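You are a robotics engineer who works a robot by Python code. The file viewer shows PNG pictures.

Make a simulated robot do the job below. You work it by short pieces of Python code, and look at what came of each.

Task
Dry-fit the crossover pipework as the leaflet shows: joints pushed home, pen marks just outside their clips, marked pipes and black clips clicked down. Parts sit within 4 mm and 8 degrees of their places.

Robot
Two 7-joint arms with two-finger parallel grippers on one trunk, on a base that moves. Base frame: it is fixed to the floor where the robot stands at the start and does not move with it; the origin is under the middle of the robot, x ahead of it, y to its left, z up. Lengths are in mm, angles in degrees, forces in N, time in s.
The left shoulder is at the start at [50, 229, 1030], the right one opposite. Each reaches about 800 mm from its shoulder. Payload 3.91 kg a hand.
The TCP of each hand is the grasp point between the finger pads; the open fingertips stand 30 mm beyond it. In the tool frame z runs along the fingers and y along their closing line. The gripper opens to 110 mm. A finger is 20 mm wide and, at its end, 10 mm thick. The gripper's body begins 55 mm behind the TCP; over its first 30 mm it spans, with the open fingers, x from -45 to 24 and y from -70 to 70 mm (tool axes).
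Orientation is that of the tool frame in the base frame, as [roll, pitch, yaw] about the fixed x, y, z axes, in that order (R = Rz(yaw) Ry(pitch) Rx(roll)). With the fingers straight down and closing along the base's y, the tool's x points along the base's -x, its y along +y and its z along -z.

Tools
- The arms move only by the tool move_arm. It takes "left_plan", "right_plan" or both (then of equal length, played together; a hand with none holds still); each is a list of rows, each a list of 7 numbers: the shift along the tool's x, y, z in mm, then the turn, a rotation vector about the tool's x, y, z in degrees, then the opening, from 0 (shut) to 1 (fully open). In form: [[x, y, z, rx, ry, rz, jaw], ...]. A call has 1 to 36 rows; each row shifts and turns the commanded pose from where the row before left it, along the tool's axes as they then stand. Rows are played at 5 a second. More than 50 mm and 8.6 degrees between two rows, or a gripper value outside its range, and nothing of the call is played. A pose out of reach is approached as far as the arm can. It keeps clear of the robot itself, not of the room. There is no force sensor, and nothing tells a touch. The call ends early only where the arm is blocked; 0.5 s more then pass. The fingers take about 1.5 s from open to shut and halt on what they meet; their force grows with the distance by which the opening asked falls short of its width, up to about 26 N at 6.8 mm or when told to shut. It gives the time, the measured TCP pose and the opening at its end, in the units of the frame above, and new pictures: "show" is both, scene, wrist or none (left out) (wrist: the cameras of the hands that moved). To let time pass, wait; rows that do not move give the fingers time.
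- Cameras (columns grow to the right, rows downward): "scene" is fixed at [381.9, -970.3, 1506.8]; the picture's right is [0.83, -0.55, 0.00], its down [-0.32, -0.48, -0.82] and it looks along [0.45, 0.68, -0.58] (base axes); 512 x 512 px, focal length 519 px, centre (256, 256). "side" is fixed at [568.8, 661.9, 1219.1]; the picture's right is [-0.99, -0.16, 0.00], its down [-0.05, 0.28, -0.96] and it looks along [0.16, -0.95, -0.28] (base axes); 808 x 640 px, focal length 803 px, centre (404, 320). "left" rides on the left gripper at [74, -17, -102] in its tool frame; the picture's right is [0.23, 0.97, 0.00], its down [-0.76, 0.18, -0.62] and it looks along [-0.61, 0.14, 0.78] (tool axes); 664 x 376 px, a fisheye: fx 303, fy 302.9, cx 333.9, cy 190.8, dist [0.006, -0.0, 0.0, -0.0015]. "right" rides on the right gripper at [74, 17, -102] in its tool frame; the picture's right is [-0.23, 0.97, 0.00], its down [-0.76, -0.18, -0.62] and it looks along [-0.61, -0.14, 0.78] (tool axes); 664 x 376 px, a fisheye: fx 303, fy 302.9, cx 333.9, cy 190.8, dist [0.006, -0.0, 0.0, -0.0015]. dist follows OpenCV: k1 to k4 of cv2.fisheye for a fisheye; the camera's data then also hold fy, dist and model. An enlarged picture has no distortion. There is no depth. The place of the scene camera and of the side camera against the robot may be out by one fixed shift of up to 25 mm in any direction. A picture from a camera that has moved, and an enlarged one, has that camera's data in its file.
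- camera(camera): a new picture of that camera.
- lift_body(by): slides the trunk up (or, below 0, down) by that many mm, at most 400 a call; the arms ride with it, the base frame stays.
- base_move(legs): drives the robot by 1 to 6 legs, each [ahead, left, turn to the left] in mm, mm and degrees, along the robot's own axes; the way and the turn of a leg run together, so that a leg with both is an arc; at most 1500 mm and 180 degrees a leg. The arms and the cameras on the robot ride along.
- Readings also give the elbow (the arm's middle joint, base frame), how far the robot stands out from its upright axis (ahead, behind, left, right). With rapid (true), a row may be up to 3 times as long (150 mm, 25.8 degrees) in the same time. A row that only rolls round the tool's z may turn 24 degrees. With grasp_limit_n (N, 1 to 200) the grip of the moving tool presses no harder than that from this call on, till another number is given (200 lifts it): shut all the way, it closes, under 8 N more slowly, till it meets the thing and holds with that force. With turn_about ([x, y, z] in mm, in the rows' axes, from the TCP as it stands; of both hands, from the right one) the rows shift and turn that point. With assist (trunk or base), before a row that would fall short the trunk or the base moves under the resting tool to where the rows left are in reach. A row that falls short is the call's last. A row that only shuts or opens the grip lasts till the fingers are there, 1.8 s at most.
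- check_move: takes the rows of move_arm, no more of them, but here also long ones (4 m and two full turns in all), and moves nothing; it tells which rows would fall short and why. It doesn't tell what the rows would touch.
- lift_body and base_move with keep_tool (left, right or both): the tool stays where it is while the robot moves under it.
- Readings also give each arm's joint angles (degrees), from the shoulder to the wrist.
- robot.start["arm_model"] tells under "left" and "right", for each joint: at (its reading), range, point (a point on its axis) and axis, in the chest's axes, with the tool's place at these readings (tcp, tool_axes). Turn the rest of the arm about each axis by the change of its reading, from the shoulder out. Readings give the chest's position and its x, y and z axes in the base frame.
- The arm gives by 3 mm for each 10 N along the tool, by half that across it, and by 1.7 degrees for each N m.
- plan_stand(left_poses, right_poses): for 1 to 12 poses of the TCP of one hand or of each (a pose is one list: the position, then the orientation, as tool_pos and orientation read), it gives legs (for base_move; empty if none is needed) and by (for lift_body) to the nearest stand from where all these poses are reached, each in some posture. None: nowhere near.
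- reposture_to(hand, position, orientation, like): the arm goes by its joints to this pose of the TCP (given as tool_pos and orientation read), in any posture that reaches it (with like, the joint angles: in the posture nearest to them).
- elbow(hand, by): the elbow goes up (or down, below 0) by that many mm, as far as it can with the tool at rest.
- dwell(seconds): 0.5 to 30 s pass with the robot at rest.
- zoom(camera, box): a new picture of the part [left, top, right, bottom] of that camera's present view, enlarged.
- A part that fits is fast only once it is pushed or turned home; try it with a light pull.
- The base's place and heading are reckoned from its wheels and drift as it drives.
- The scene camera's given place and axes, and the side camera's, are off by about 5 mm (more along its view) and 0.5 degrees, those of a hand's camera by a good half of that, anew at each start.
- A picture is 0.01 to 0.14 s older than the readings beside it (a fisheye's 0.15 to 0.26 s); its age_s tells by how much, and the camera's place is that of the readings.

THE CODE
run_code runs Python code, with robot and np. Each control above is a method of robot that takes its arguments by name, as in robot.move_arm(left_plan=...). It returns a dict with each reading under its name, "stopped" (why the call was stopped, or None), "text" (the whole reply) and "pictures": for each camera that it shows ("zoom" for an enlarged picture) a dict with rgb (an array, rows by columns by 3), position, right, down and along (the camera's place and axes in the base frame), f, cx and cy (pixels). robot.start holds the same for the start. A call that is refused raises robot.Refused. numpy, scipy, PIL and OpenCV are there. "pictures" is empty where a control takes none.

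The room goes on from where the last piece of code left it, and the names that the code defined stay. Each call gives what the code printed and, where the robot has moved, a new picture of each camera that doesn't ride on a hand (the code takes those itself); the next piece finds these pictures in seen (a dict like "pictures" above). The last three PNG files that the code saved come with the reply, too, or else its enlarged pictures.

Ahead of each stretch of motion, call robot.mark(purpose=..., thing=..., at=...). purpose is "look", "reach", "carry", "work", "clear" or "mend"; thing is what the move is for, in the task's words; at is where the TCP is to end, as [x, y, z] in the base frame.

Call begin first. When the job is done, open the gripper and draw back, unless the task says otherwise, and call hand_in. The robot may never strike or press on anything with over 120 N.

Request:
begin()

```text
The code runs in /workdir/runs/start0.
t: 0.0
left_tool_pos: [416.6, 2.0, 1134.0]
left_orientation: [180.0, 0.0, 180.0]
left_grip_width: 109.8
left_joint angles: [119.9, 7.5, -75.9, 70.3, -65.7, 115.2, -108.0]
left_elbow: [316.8, 250.3, 1188.9]
right_tool_pos: [322.6, -433.9, 1144.9]
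right_orientation: [180.0, -0.1, -179.9]
right_grip_width: 109.9
right_joint angles: [3.5, 122.6, 24.5, 90.5, 126.2, -113.6, 14.6]
right_elbow: [55.7, -485.8, 1204.6]
trunk travel left (down, up): [-250.0, 253.0]
robot x, y, heading: [2.2, -1.6, 0.0]
stands out: [461.0, 295.0, 318.0, 553.0]
chest position: [-0.5, 0.7, 1030.0]
chest axes: [[1.0, 0.0, 0.0], [0.0, 1.0, 0.0], [0.0, 0.0, 1.0]]
at 0 s; pictures: scene, side
```

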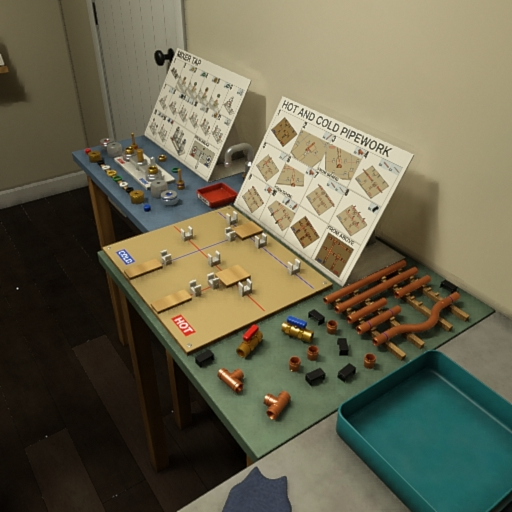

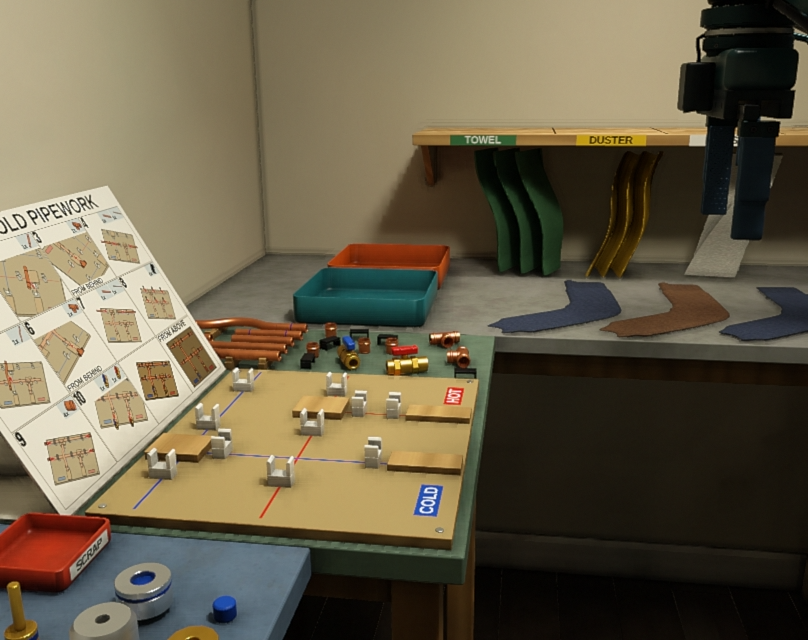

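```python
import numpy as np, cv2
from PIL import Image
def save(p,name):
    Image.fromarray(p['rgb'] if isinstance(p,dict) else p).save(name)
def zoom(cam,box,name=None):
    r=robot.zoom(camera=cam,box=box)
    p=r['pictures']['zoom']
    if name: save(p,name)
    return p
print(robot.start.keys())
print(robot.start['arm_model'])
p=zoom('scene',[225,85,425,285],'a.png')
print(p['rgb'].shape,{k:v for k,v in p.items() if k!='rgb'})
p=zoom('scene',[95,190,345,370],'b.png')
p=zoom('scene',[190,245,480,435],'c.png')
```

```text
dict_keys(['stopped', 'text', 't', 'left_tool_pos', 'left_orientation', 'left_grip_width', 'left_joint angles', 'left_elbow', 'right_tool_pos', 'right_orientation', 'right_grip_width', 'right_joint angles', 'right_elbow', 'trunk travel left (down, up)', 'robot x, y, heading', 'stands out', 'chest position', 'chest axes', 'pictures', 'arm_model'])
{'left': {'at': [119.89, 7.53, -75.89, 70.25, -65.73, 115.16, -108.0], 'range': [[-66.0, 170.0], [-23.0, 147.0], [-147.0, 147.0], [2.0, 144.0], [-164.0, 164.0], [-115.0, 115.0], [-172.0, 172.0]], 'point': [[50.0, 164.6, 0.0], [50.0, 229.0, 0.0], [129.9, 241.2, 45.9], [316.2, 250.4, 158.6], [359.3, 176.7, 206.9], [416.4, 1.2, 293.7], [416.4, 1.1, 238.7]], 'axis': [[0.0, -1.0, 0.0], [-0.4983, 0.0, 0.867], [-0.8595, -0.131, -0.494], [0.511, -0.2417, -0.8249], [-0.2798, 0.8606, -0.4254], [0.951, 0.3092, 0.0001], [-0.0002, 0.0003, 1.0]], 'slides': [False, False, False, False, False, False, False], 'tcp': [416.5, 1.1, 103.7], 'tool_axes': [[-1.0, -0.0002, -0.0002], [-0.0002, 1.0, -0.0003], [0.0002, -0.0003, -1.0]]}, 'right': {'at': [3.53, 122.6, 24.49, 90.52, 126.2, -113.56, 14.55], 'range': [[-66.0, 170.0], [-23.0, 147.0], [-147.0, 147.0], [2.0, 144.0], [-164.0, 164.0], [-115.0, 115.0], [-172.0, 172.0]], 'point':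 [[50.0, -164.6, 0.0], [50.0, -229.0, 0.0], [46.9, -307.3, 50.0], [57.5, -485.7, 174.8], [142.1, -480.3, 224.0], [323.1, -433.2, 305.6], [323.1, -433.2, 250.6]], 'axis': [[0.0, -1.0, 0.0], [-0.9981, 0.0, -0.0615], [-0.0331, -0.8424, 0.5378], [-0.461, 0.4903, 0.7396], [0.8871, 0.231, 0.3997], [0.252, -0.9677, 0.0001], [0.0001, 0.0, -1.0]], 'slides': [False, False, False, False, False, False, False], 'tcp': [323.1, -433.2, 115.6], 'tool_axes': [[-1.0, -0.0008, -0.0001], [-0.0008, 1.0, 0.0], [0.0001, 0.0, -1.0]]}}
(512, 512, 3) {'position': array([ 381.9, -970.3, 1506.8]), 'right': array([ 0.8339, -0.5519,  0.    ]), 'down': array([-0.3188, -0.4817, -0.8163]), 'along': array([ 0.4505,  0.6807, -0.5777]), 'f': 1327.5, 'cx': 79.4, 'cy': 437.8, 'age_s': 0.049}
at 0 s; pictures: a.png, b.png, c.png
```

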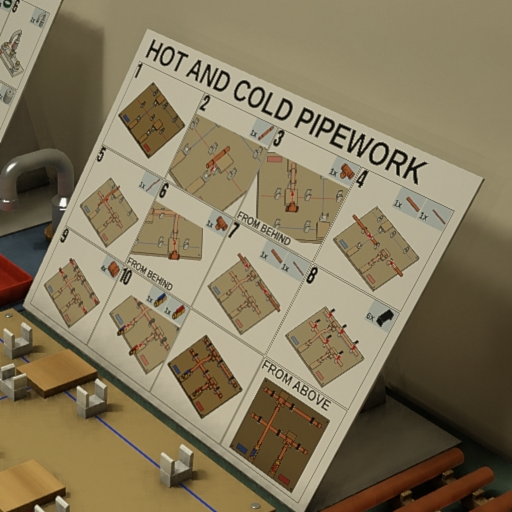

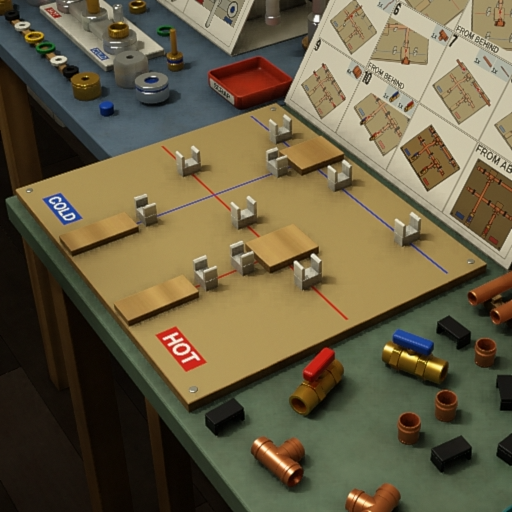

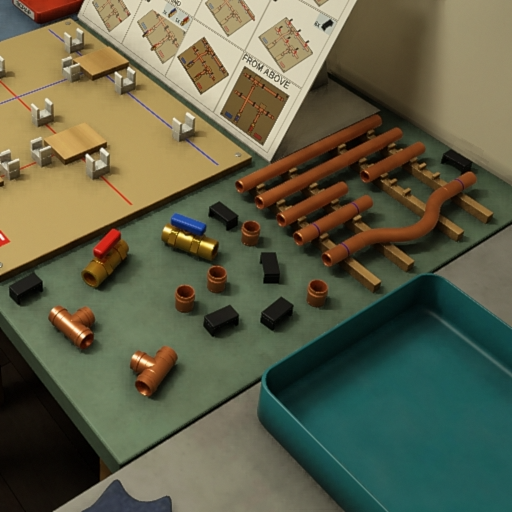

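```python
def mont(ims,name,cols=2):
    ims=[i['rgb'] if isinstance(i,dict) else i for i in ims]
    h=max(i.shape[0] for i in ims); w=max(i.shape[1] for i in ims)
    rows=(len(ims)+cols-1)//cols
    M=np.zeros((rows*h,cols*w,3),np.uint8)
    for k,i in enumerate(ims):
        r,c=divmod(k,cols); M[r*h:r*h+i.shape[0],c*w:c*w+i.shape[1]]=i
    Image.fromarray(M).save(name)
def up(p,s=2):
    im=p['rgb'] if isinstance(p,dict) else p
    return cv2.resize(im,None,fx=s,fy=s,interpolation=cv2.INTER_CUBIC)
def zc(cam,cx,cy,w,h=None):
    h=h or w
    return zoom(cam,[cx-w/2,cy-h/2,cx+w/2,cy+h/2])
save(up(zc('scene',297,140,70)),'a.png')
save(up(zc('scene',347,165,70)),'b.png')
save(up(zc('scene',280,175,70)),'c.png')
```

```text
at 0 s; pictures: a.png, b.png, c.png
```

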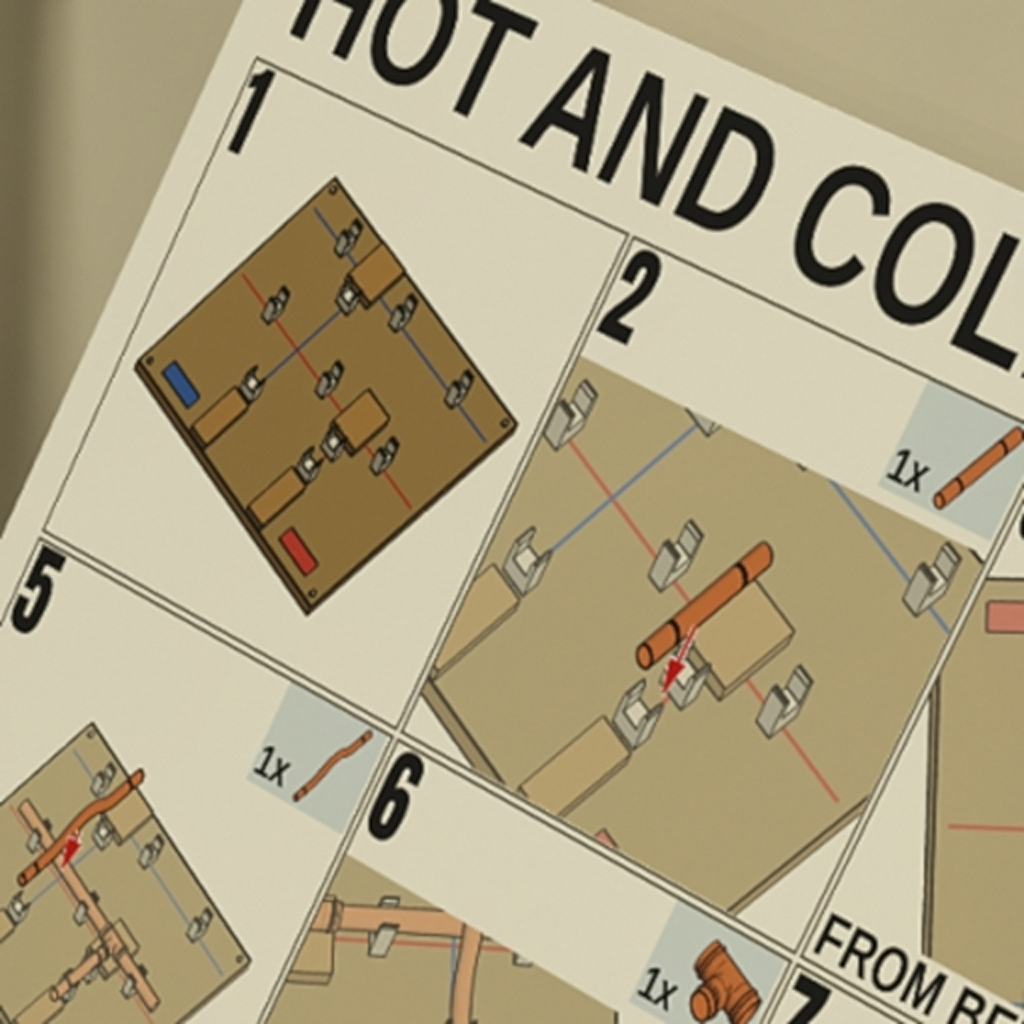

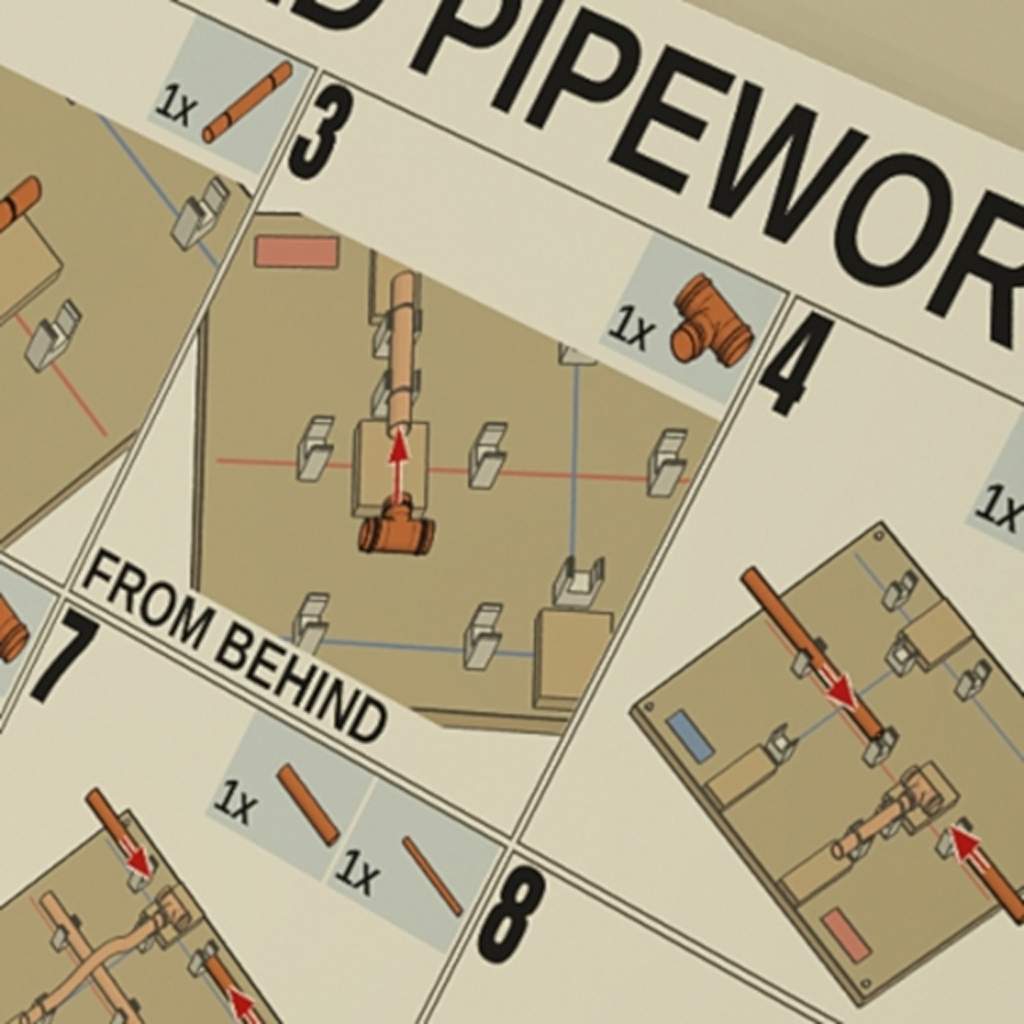

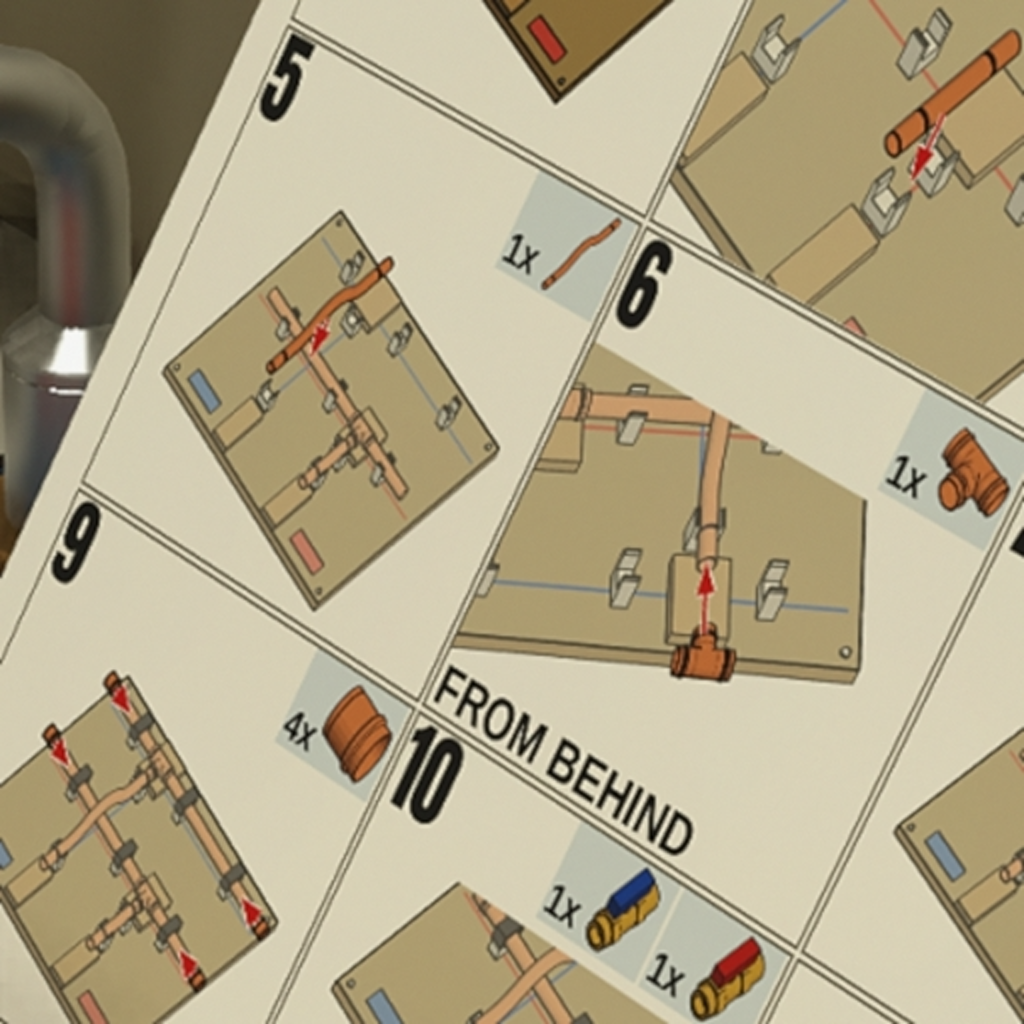

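```python
save(up(zc('scene',375,185,70)),'a.png')
save(up(zc('scene',335,210,80)),'b.png')
save(up(zc('scene',268,210,70)),'c.png')
```

```text
at 0 s; pictures: a.png, b.png, c.png
```

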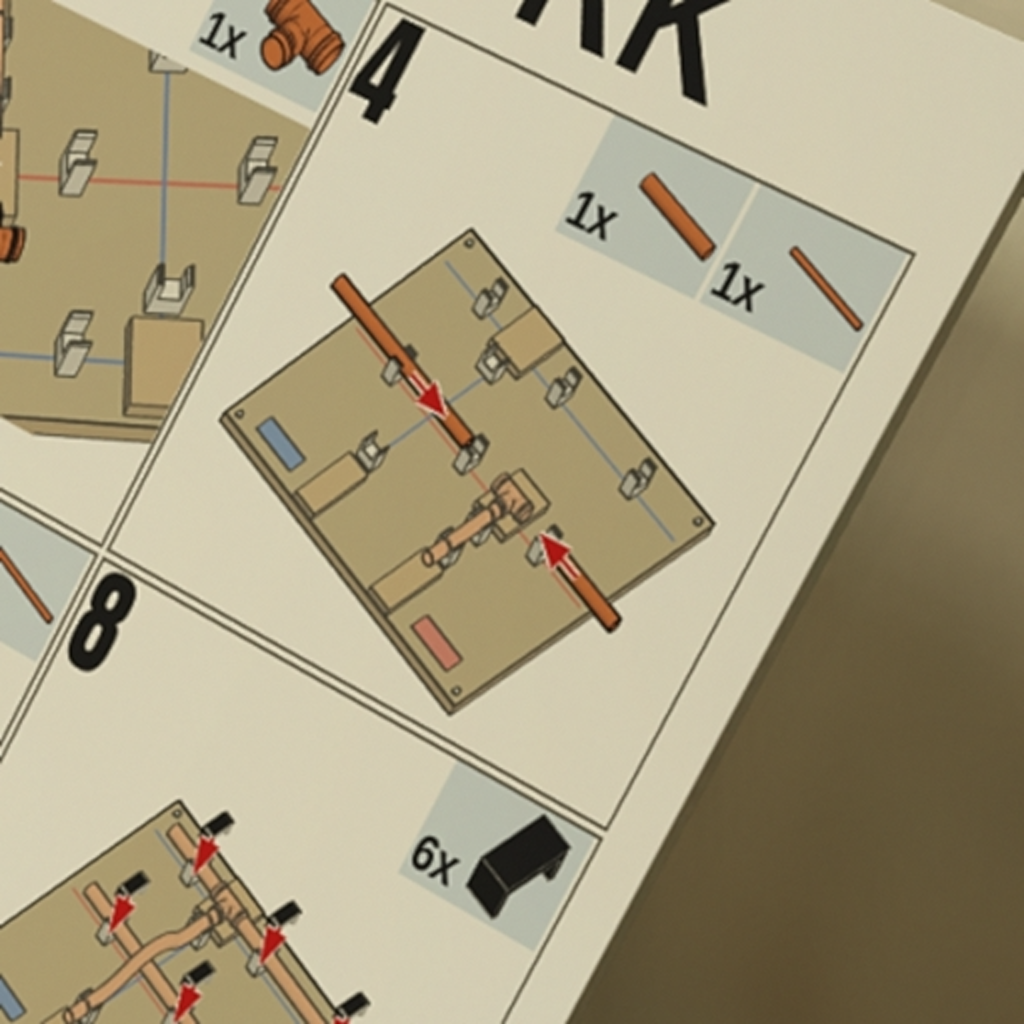

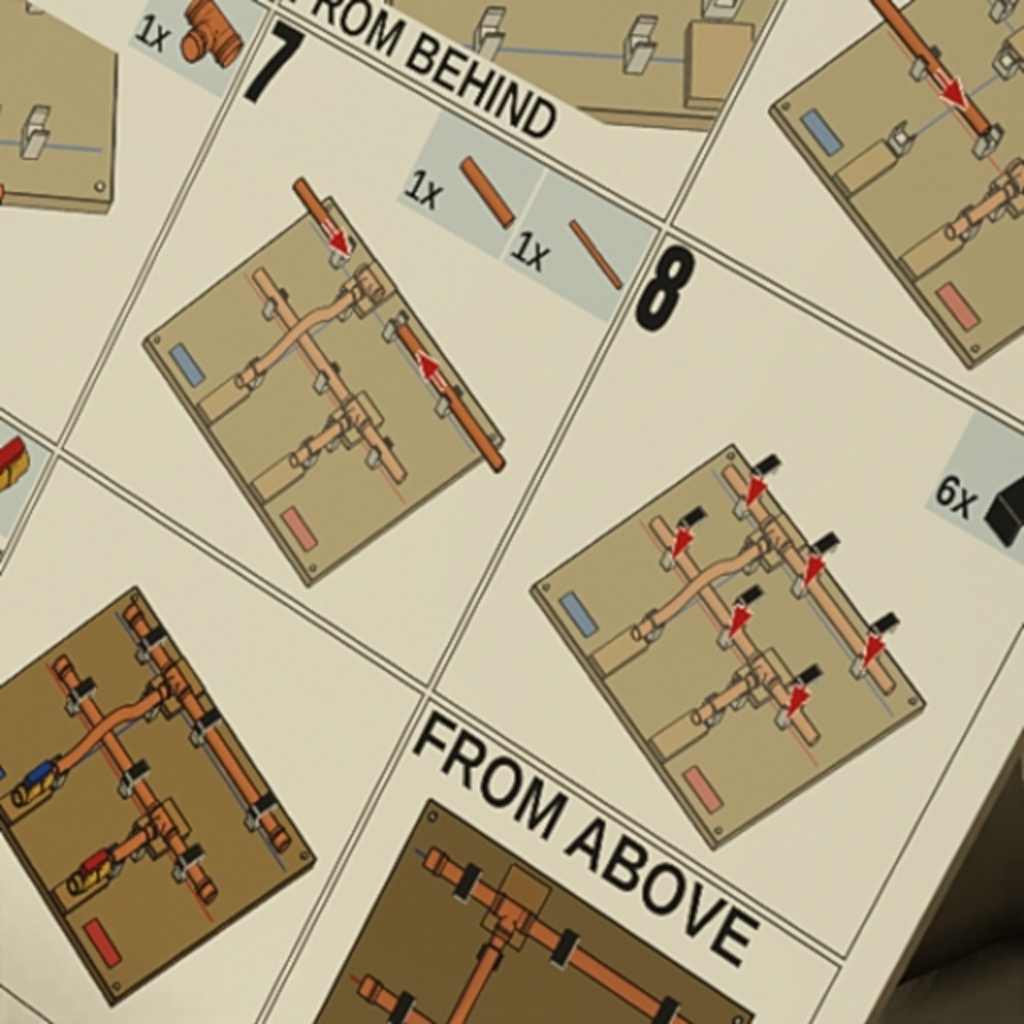

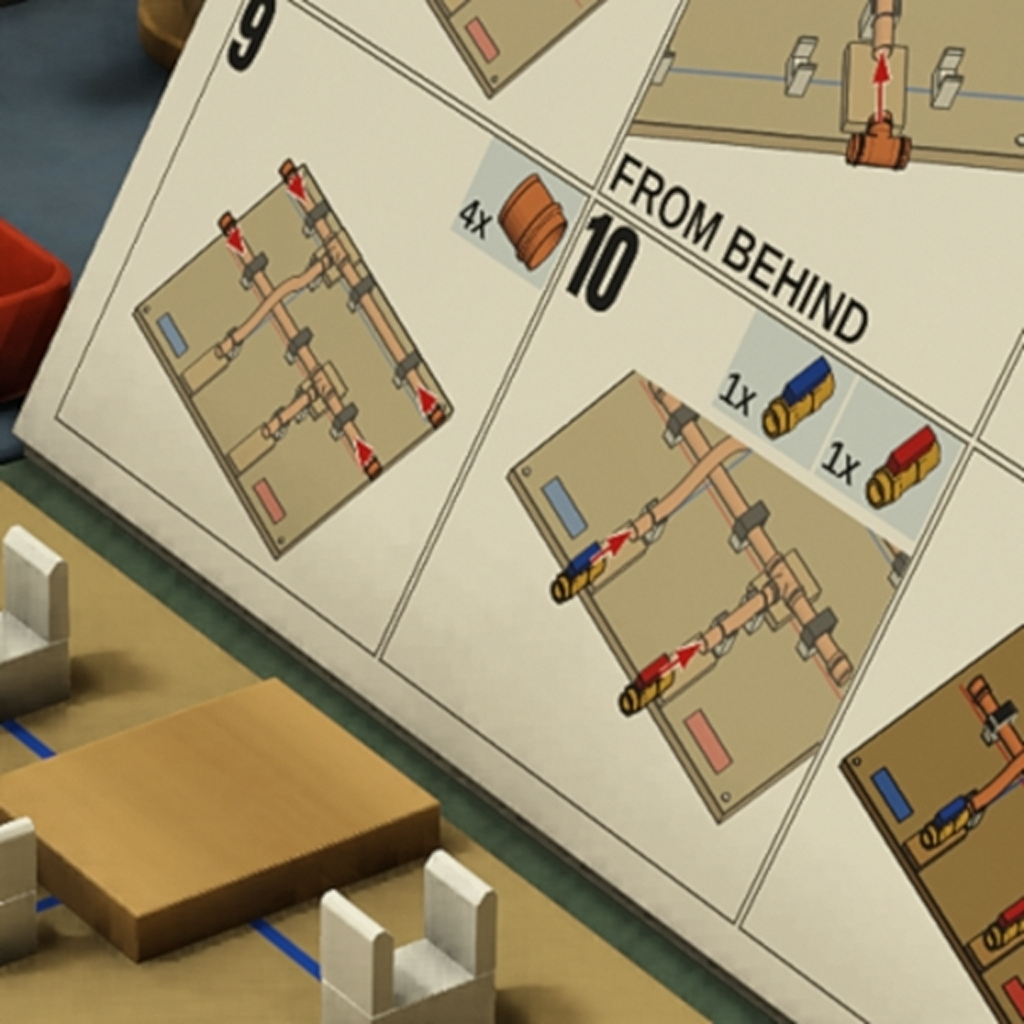

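```python
save(up(zc('scene',305,230,50)),'a.png')
save(up(zc('scene',336,253,56)),'b.png')
save(up(zc('side',150,360,160)),'c.png')
```

```text
at 0 s; pictures: a.png, b.png, c.png
```

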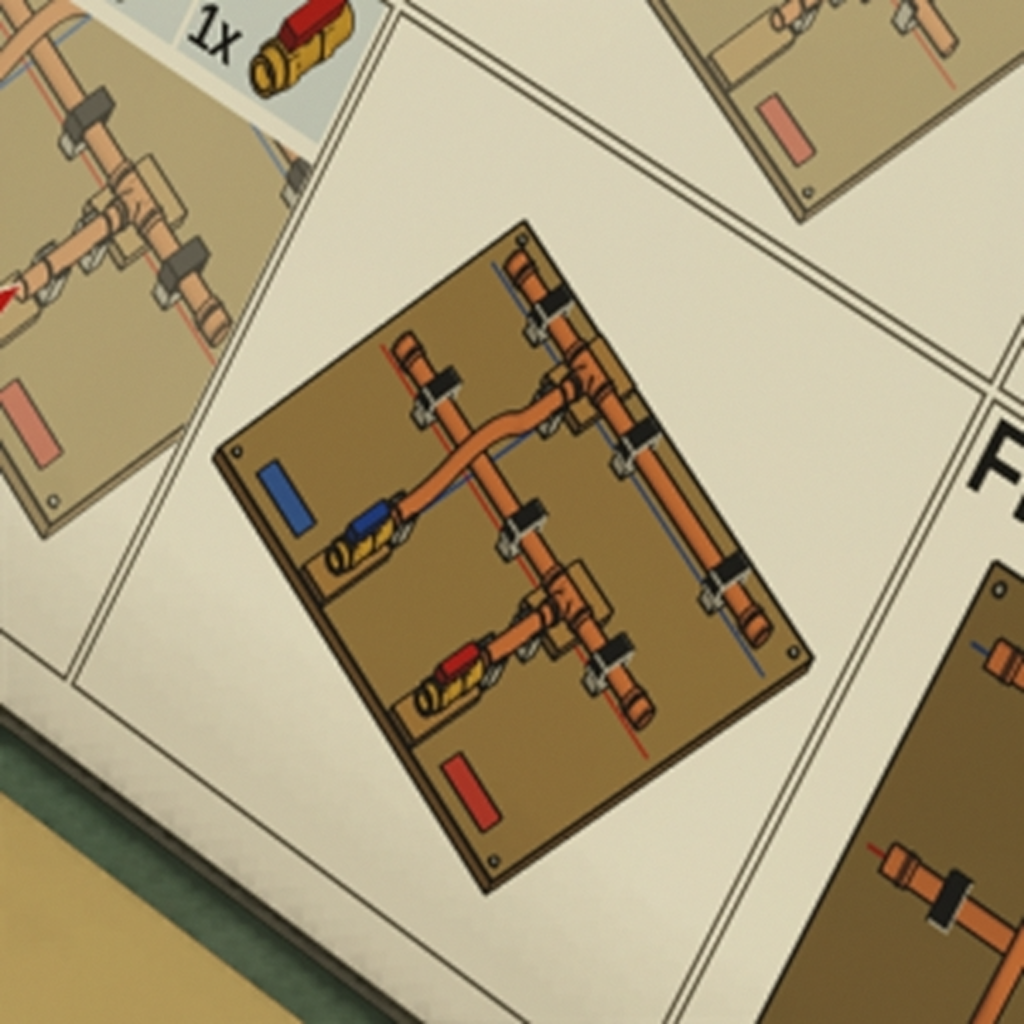

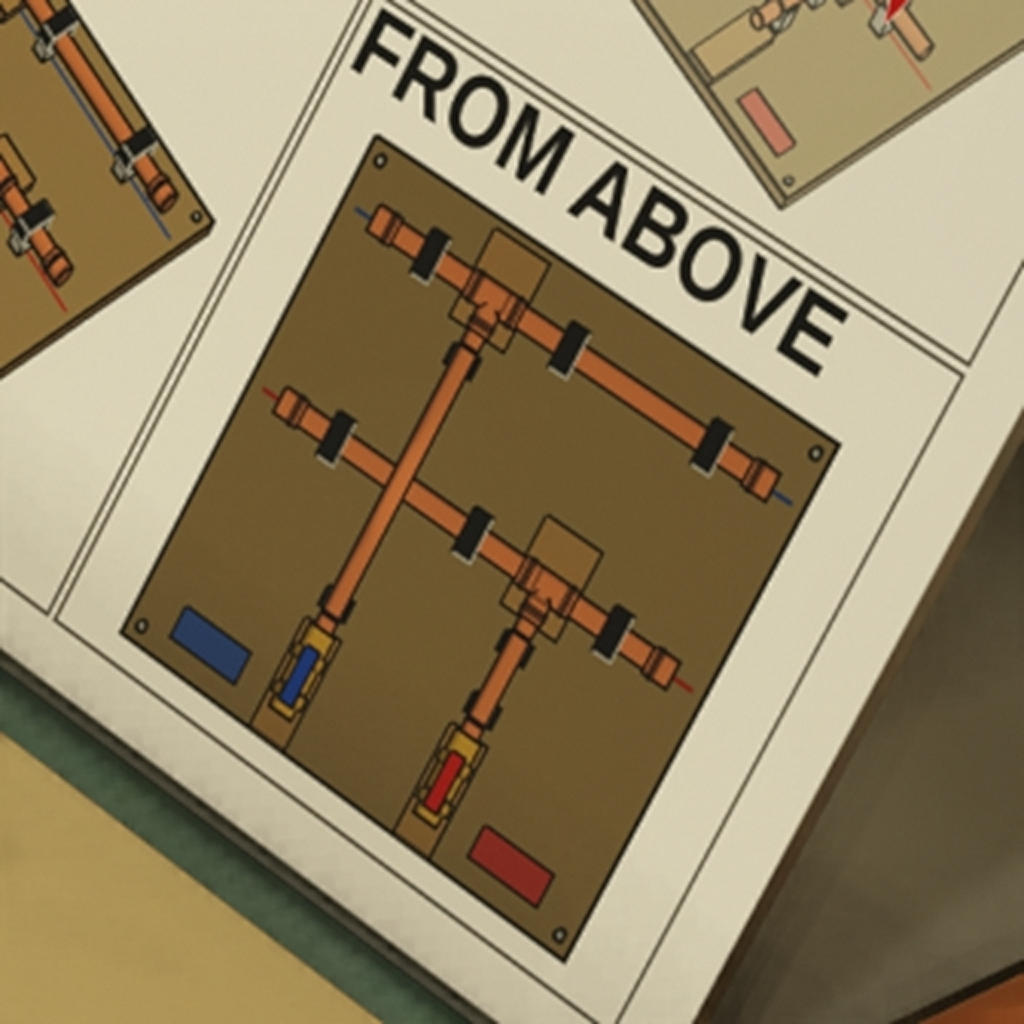

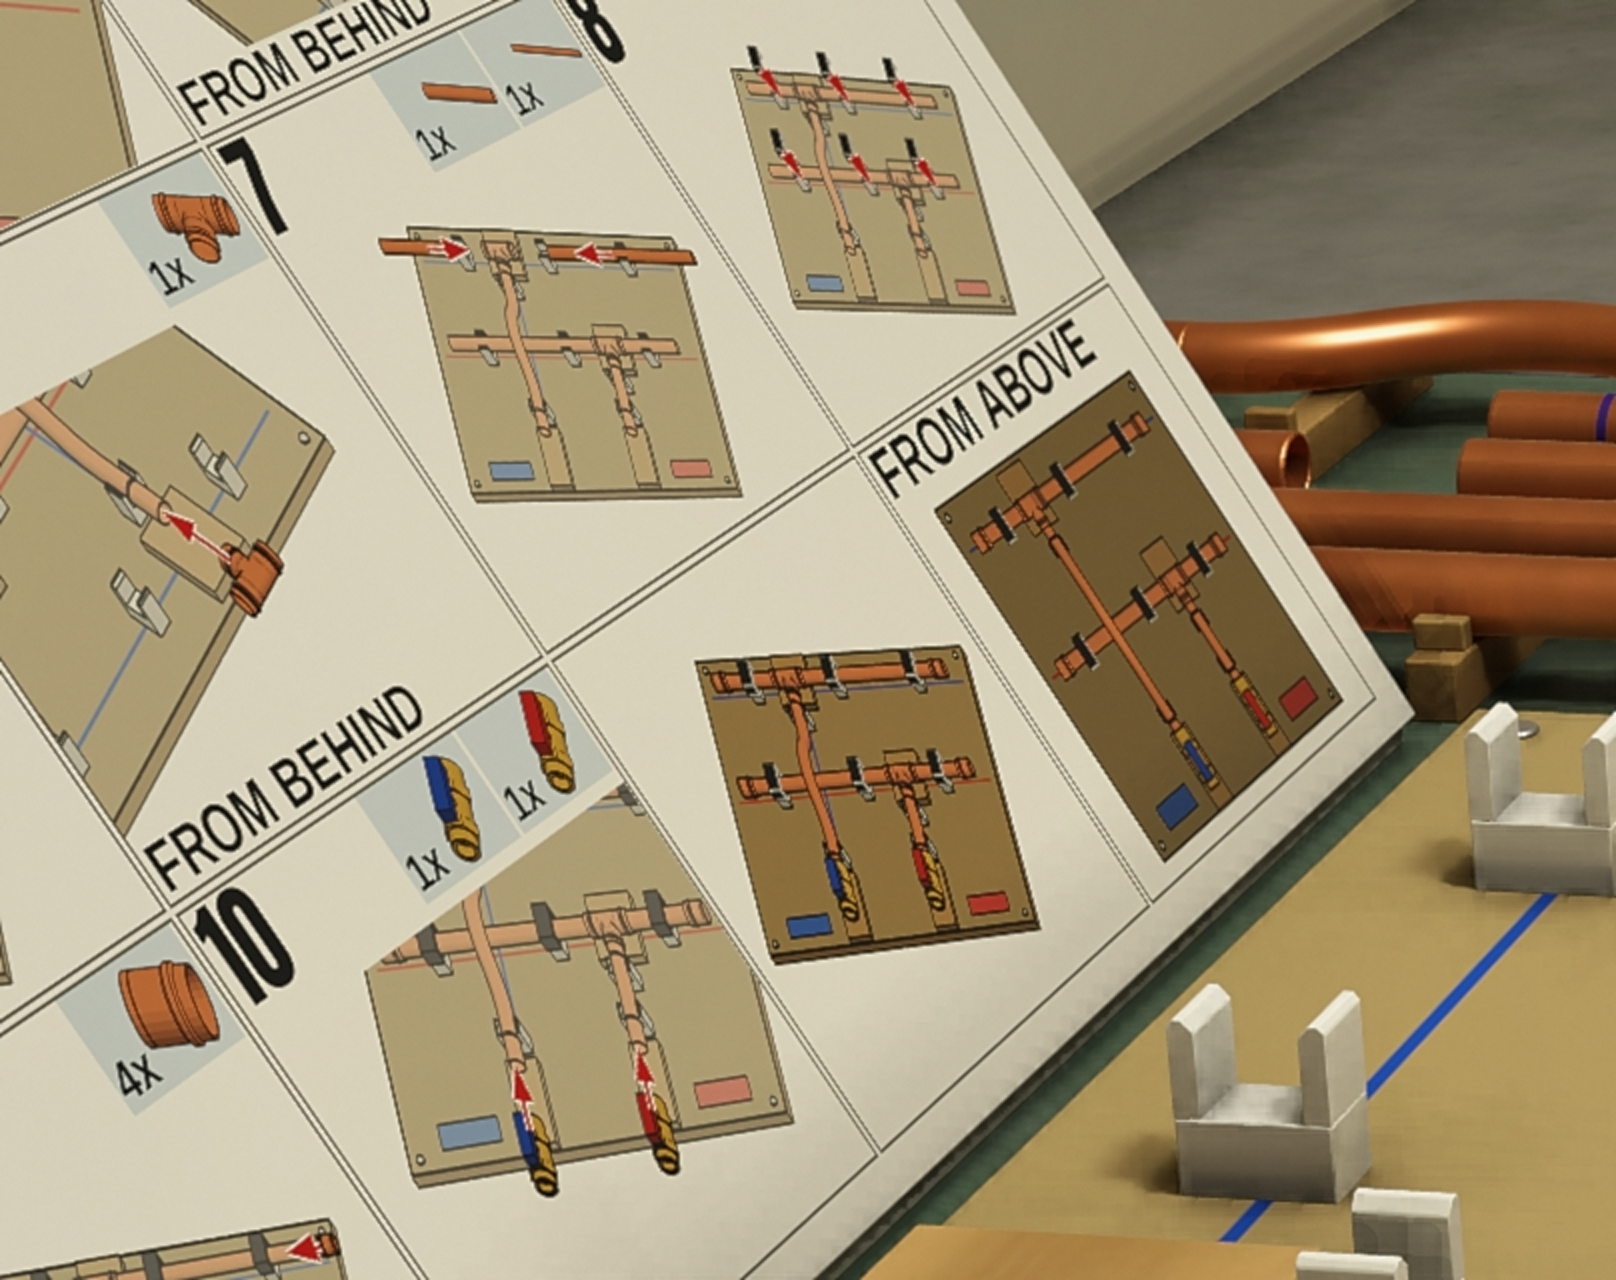

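```python
base={k:{kk:vv for kk,vv in v.items()} for k,v in robot.start['pictures'].items()}
for k,v in base.items(): print(k,{kk:vv for kk,vv in v.items() if kk!='rgb'})
def mosaic(cam,box,S=6):
    b=base[cam]; H,W=b['rgb'].shape[:2]
    tw,th=W/S,H/S
    x0,y0,x1,y1=box
    out=np.zeros((int((y1-y0)*S),int((x1-x0)*S),3),np.uint8)
    F=b['f']*S; CX=(b['cx']-x0)*S; CY=(b['cy']-y0)*S
    y=y0
    while y<y1:
        x=x0
        while x<x1:
            xx=min(x,W-tw); yy=min(y,H-th)
            p=zoom(cam,[xx,yy,xx+tw,yy+th])
            s=F/p['f']
            # pixel centre convention: continuous coords u=i+0.5
            M=np.array([[s,0,(0.5-p['cx'])*s+CX-0.5],[0,s,(0.5-p['cy'])*s+CY-0.5]])
            w=cv2.warpAffine(p['rgb'],M,(out.shape[1],out.shape[0]),flags=cv2.INTER_LINEAR)
            m=cv2.warpAffine(np.full(p['rgb'].shape[:2],255,np.uint8),M,(out.shape[1],out.shape[0]),flags=cv2.INTER_LINEAR)
            out[m==255]=w[m==255]
            x+=tw-2
        y+=th-2
    d={k:v for k,v in p.items()}
    d.update(rgb=out,f=F,cx=CX,cy=CY)
    return d
import time
t=time.time()
MS=mosaic('scene',[90,90,500,440]); print(time.time()-t)
MD=mosaic('side',[0,180,520,600]); print(time.time()-t)
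save(MS,'a.png'); save(MD,'b.png')
p=zoom('scene',[100,100,200,200]); print(p['f'],p['cx'],p['cy'])
```

```text
scene {'position': array([ 381.9, -970.3, 1506.8]), 'right': array([ 0.8339, -0.5519,  0.    ]), 'down': array([-0.3188, -0.4817, -0.8163]), 'along': array([ 0.4505,  0.6807, -0.5777]), 'f': 518.6, 'cx': 256.0, 'cy': 256.0, 'age_s': 0.049}
right {'position': array([ 249.8, -416.9, 1247.9]), 'right': array([2.275e-01, 9.738e-01, 9.000e-04]), 'down': array([ 0.7607, -0.1783,  0.6242]), 'along': array([ 0.608 , -0.1413, -0.7813]), 'f': 303.0, 'cx': 333.9, 'cy': 190.8, 'fy': 302.9, 'dist': array([ 0.006 , -0.    ,  0.    , -0.0015]), 'model': 'fisheye', 'age_s': 0.197}
left {'position': array([ 342.1,  -16. , 1236.9]), 'right': array([-0.2256,  0.9742,  0.0011]), 'down': array([0.7613, 0.1756, 0.6241]), 'along': array([ 0.6078,  0.1417, -0.7813]), 'f': 303.0, 'cx': 333.9, 'cy': 190.8, 'fy': 302.9, 'dist': array([ 0.006 , -0.    ,  0.    , -0.0015]), 'model': 'fisheye', 'age_s': 0.23}
side {'position': array([ 568.8,  661.9, 1219.1]), 'right': array([-0.9865, -0.1636,  0.    ]), 'down': array([-0.0457,  0.2758, -0.9601]), 'along': array([ 0.1571, -0.9472, -0.2795]), 'f': 802.8, 'cx': 404.0, 'cy': 320.0, 'age_s': 0.047}
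14.390161752700806
33.18920540809631
2655.0 798.7 798.7
at 0 s; pictures: none, as the robot has not moved
```

```python
def crop(P,box,name,s=1,grid=None):
    x0,y0,x1,y1=[int(v) for v in box]
    im=P['rgb'][y0:y1,x0:x1].copy()
    if s!=1: im=cv2.resize(im,None,fx=s,fy=s,interpolation=cv2.INTER_CUBIC)
    if grid:
        for x in range((x0//grid+1)*grid,x1,grid):
            cv2.line(im,(int((x-x0)*s),0),(int((x-x0)*s),10),(255,255,0),1); cv2.putText(im,str(x),(int((x-x0)*s)-12,22),0,0.4,(255,255,0),1)
        for y in range((y0//grid+1)*grid,y1,grid):
            cv2.line(im,(0,int((y-y0)*s)),(10,int((y-y0)*s)),(255,255,0),1); cv2.putText(im,str(y),(12,int((y-y0)*s)+4),0,0.4,(255,255,0),1)
    if name: Image.fromarray(im).save(name)
    return im
print(MS['rgb'].shape,MD['rgb'].shape)
crop(MS,[0,650,1500,1650],'a.png',grid=100)
crop(MS,[1200,950,2400,1750],'b.png',grid=100)
mont([up(base['left']),up(base['right'])],'c.png',1)
```

```text
(2100, 2460, 3) (2520, 3120, 3)
at 0 s; pictures: a.png, b.png, c.png
```

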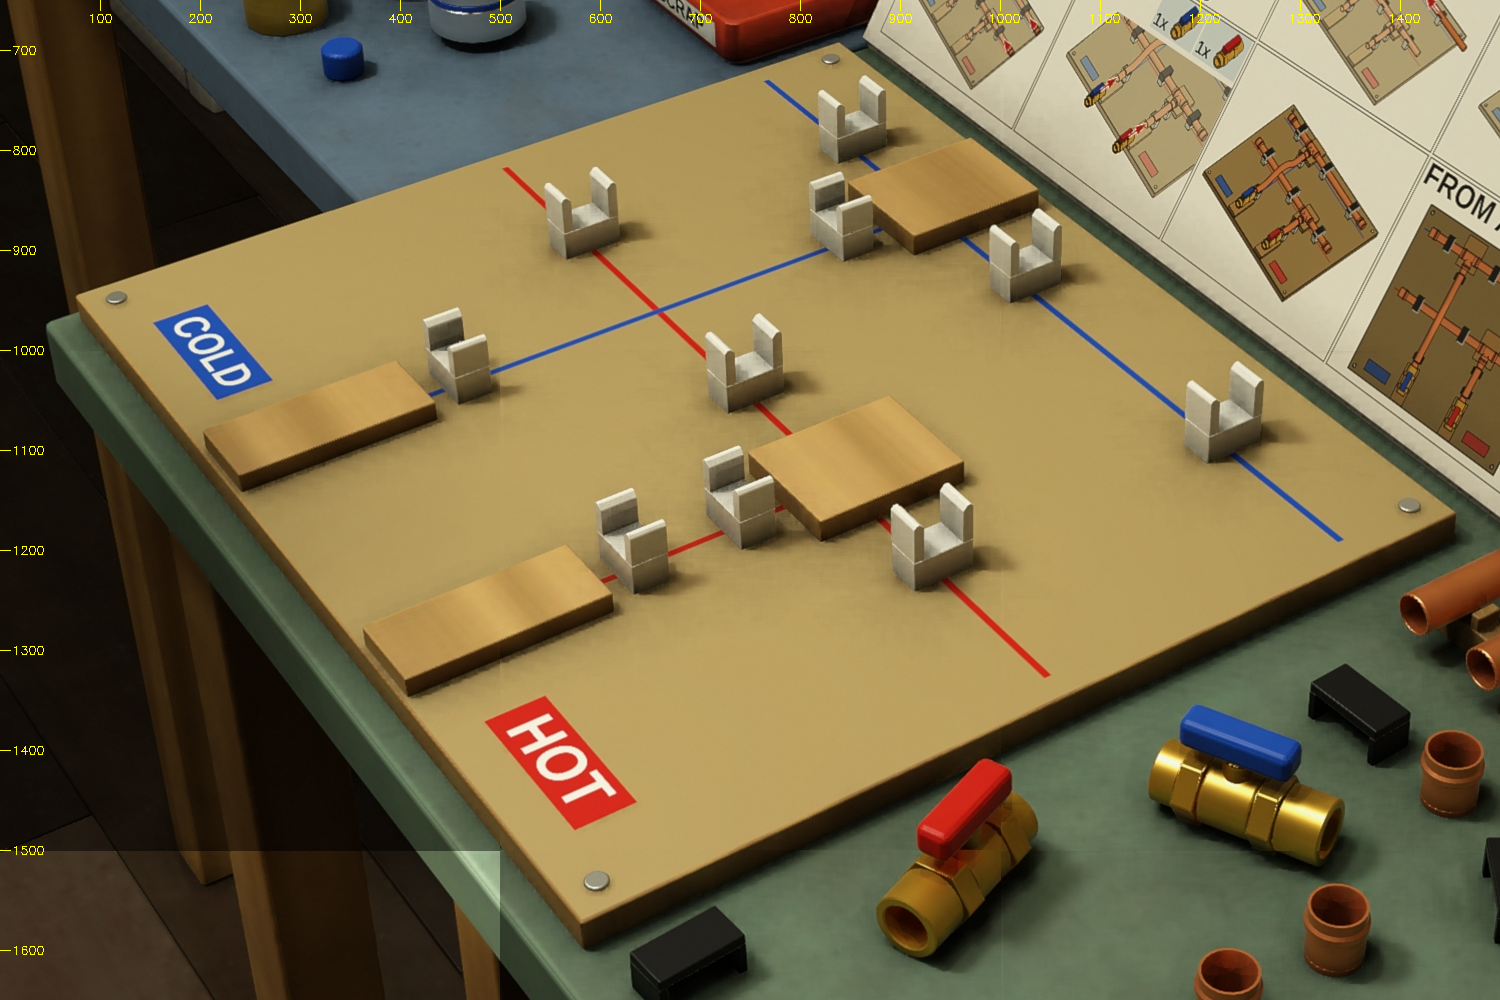

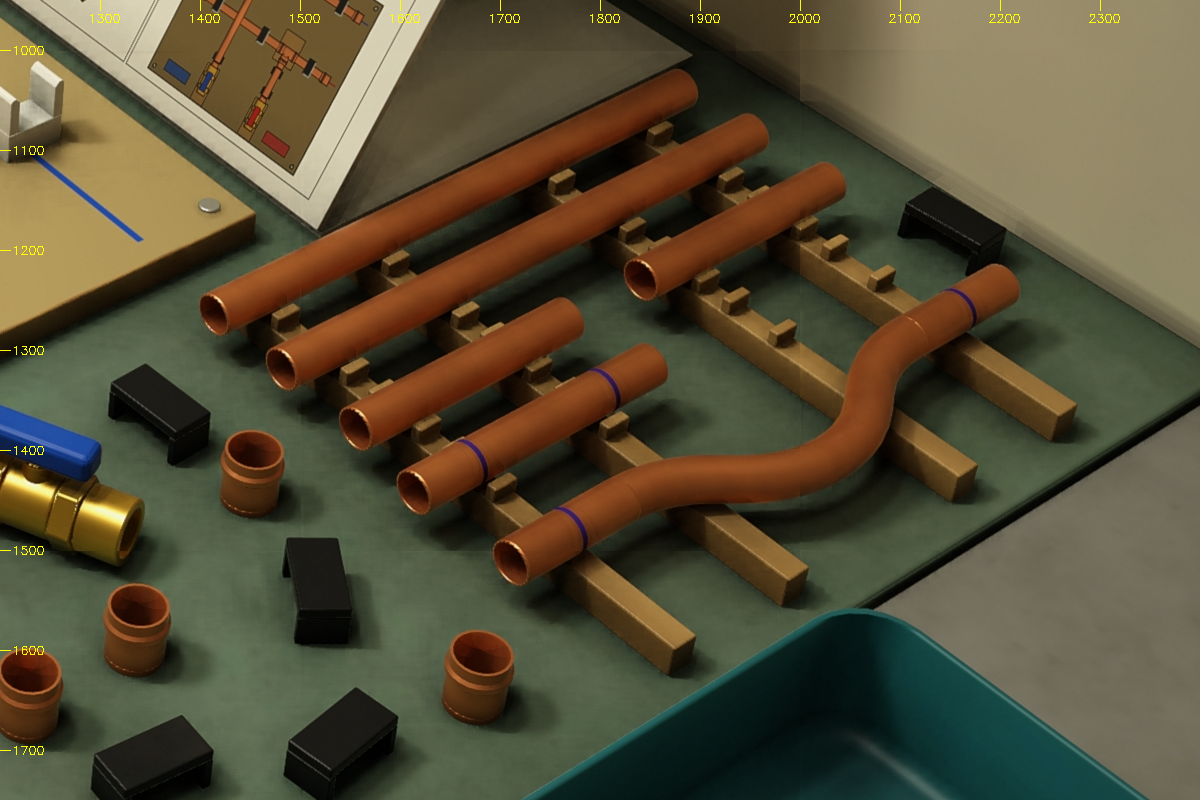

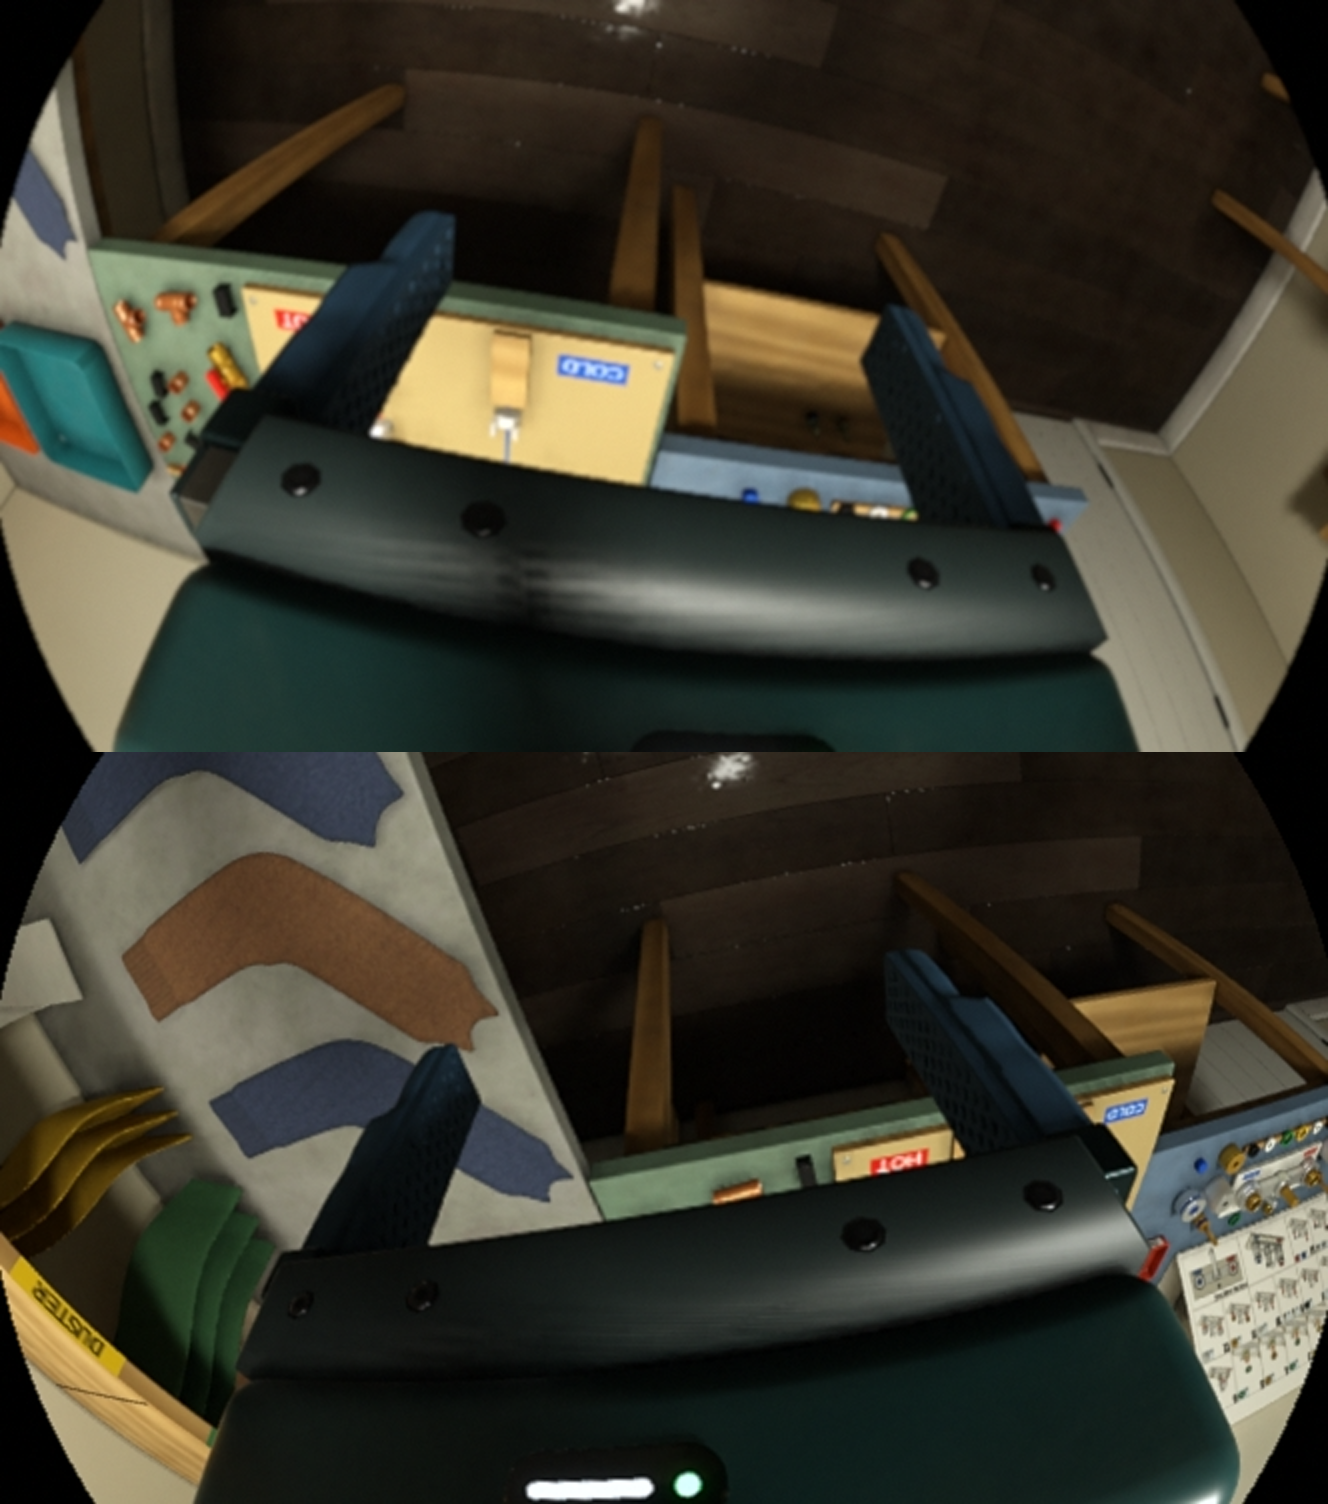

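```python
crop(MD,[400,1000,1800,2200],'a.png',grid=100)
crop(MD,[1700,1000,3100,2300],'b.png',grid=100)
crop(MD,[1100,750,3000,1350],'c.png',grid=100)
```

```text
at 0 s; pictures: a.png, b.png, c.png
```

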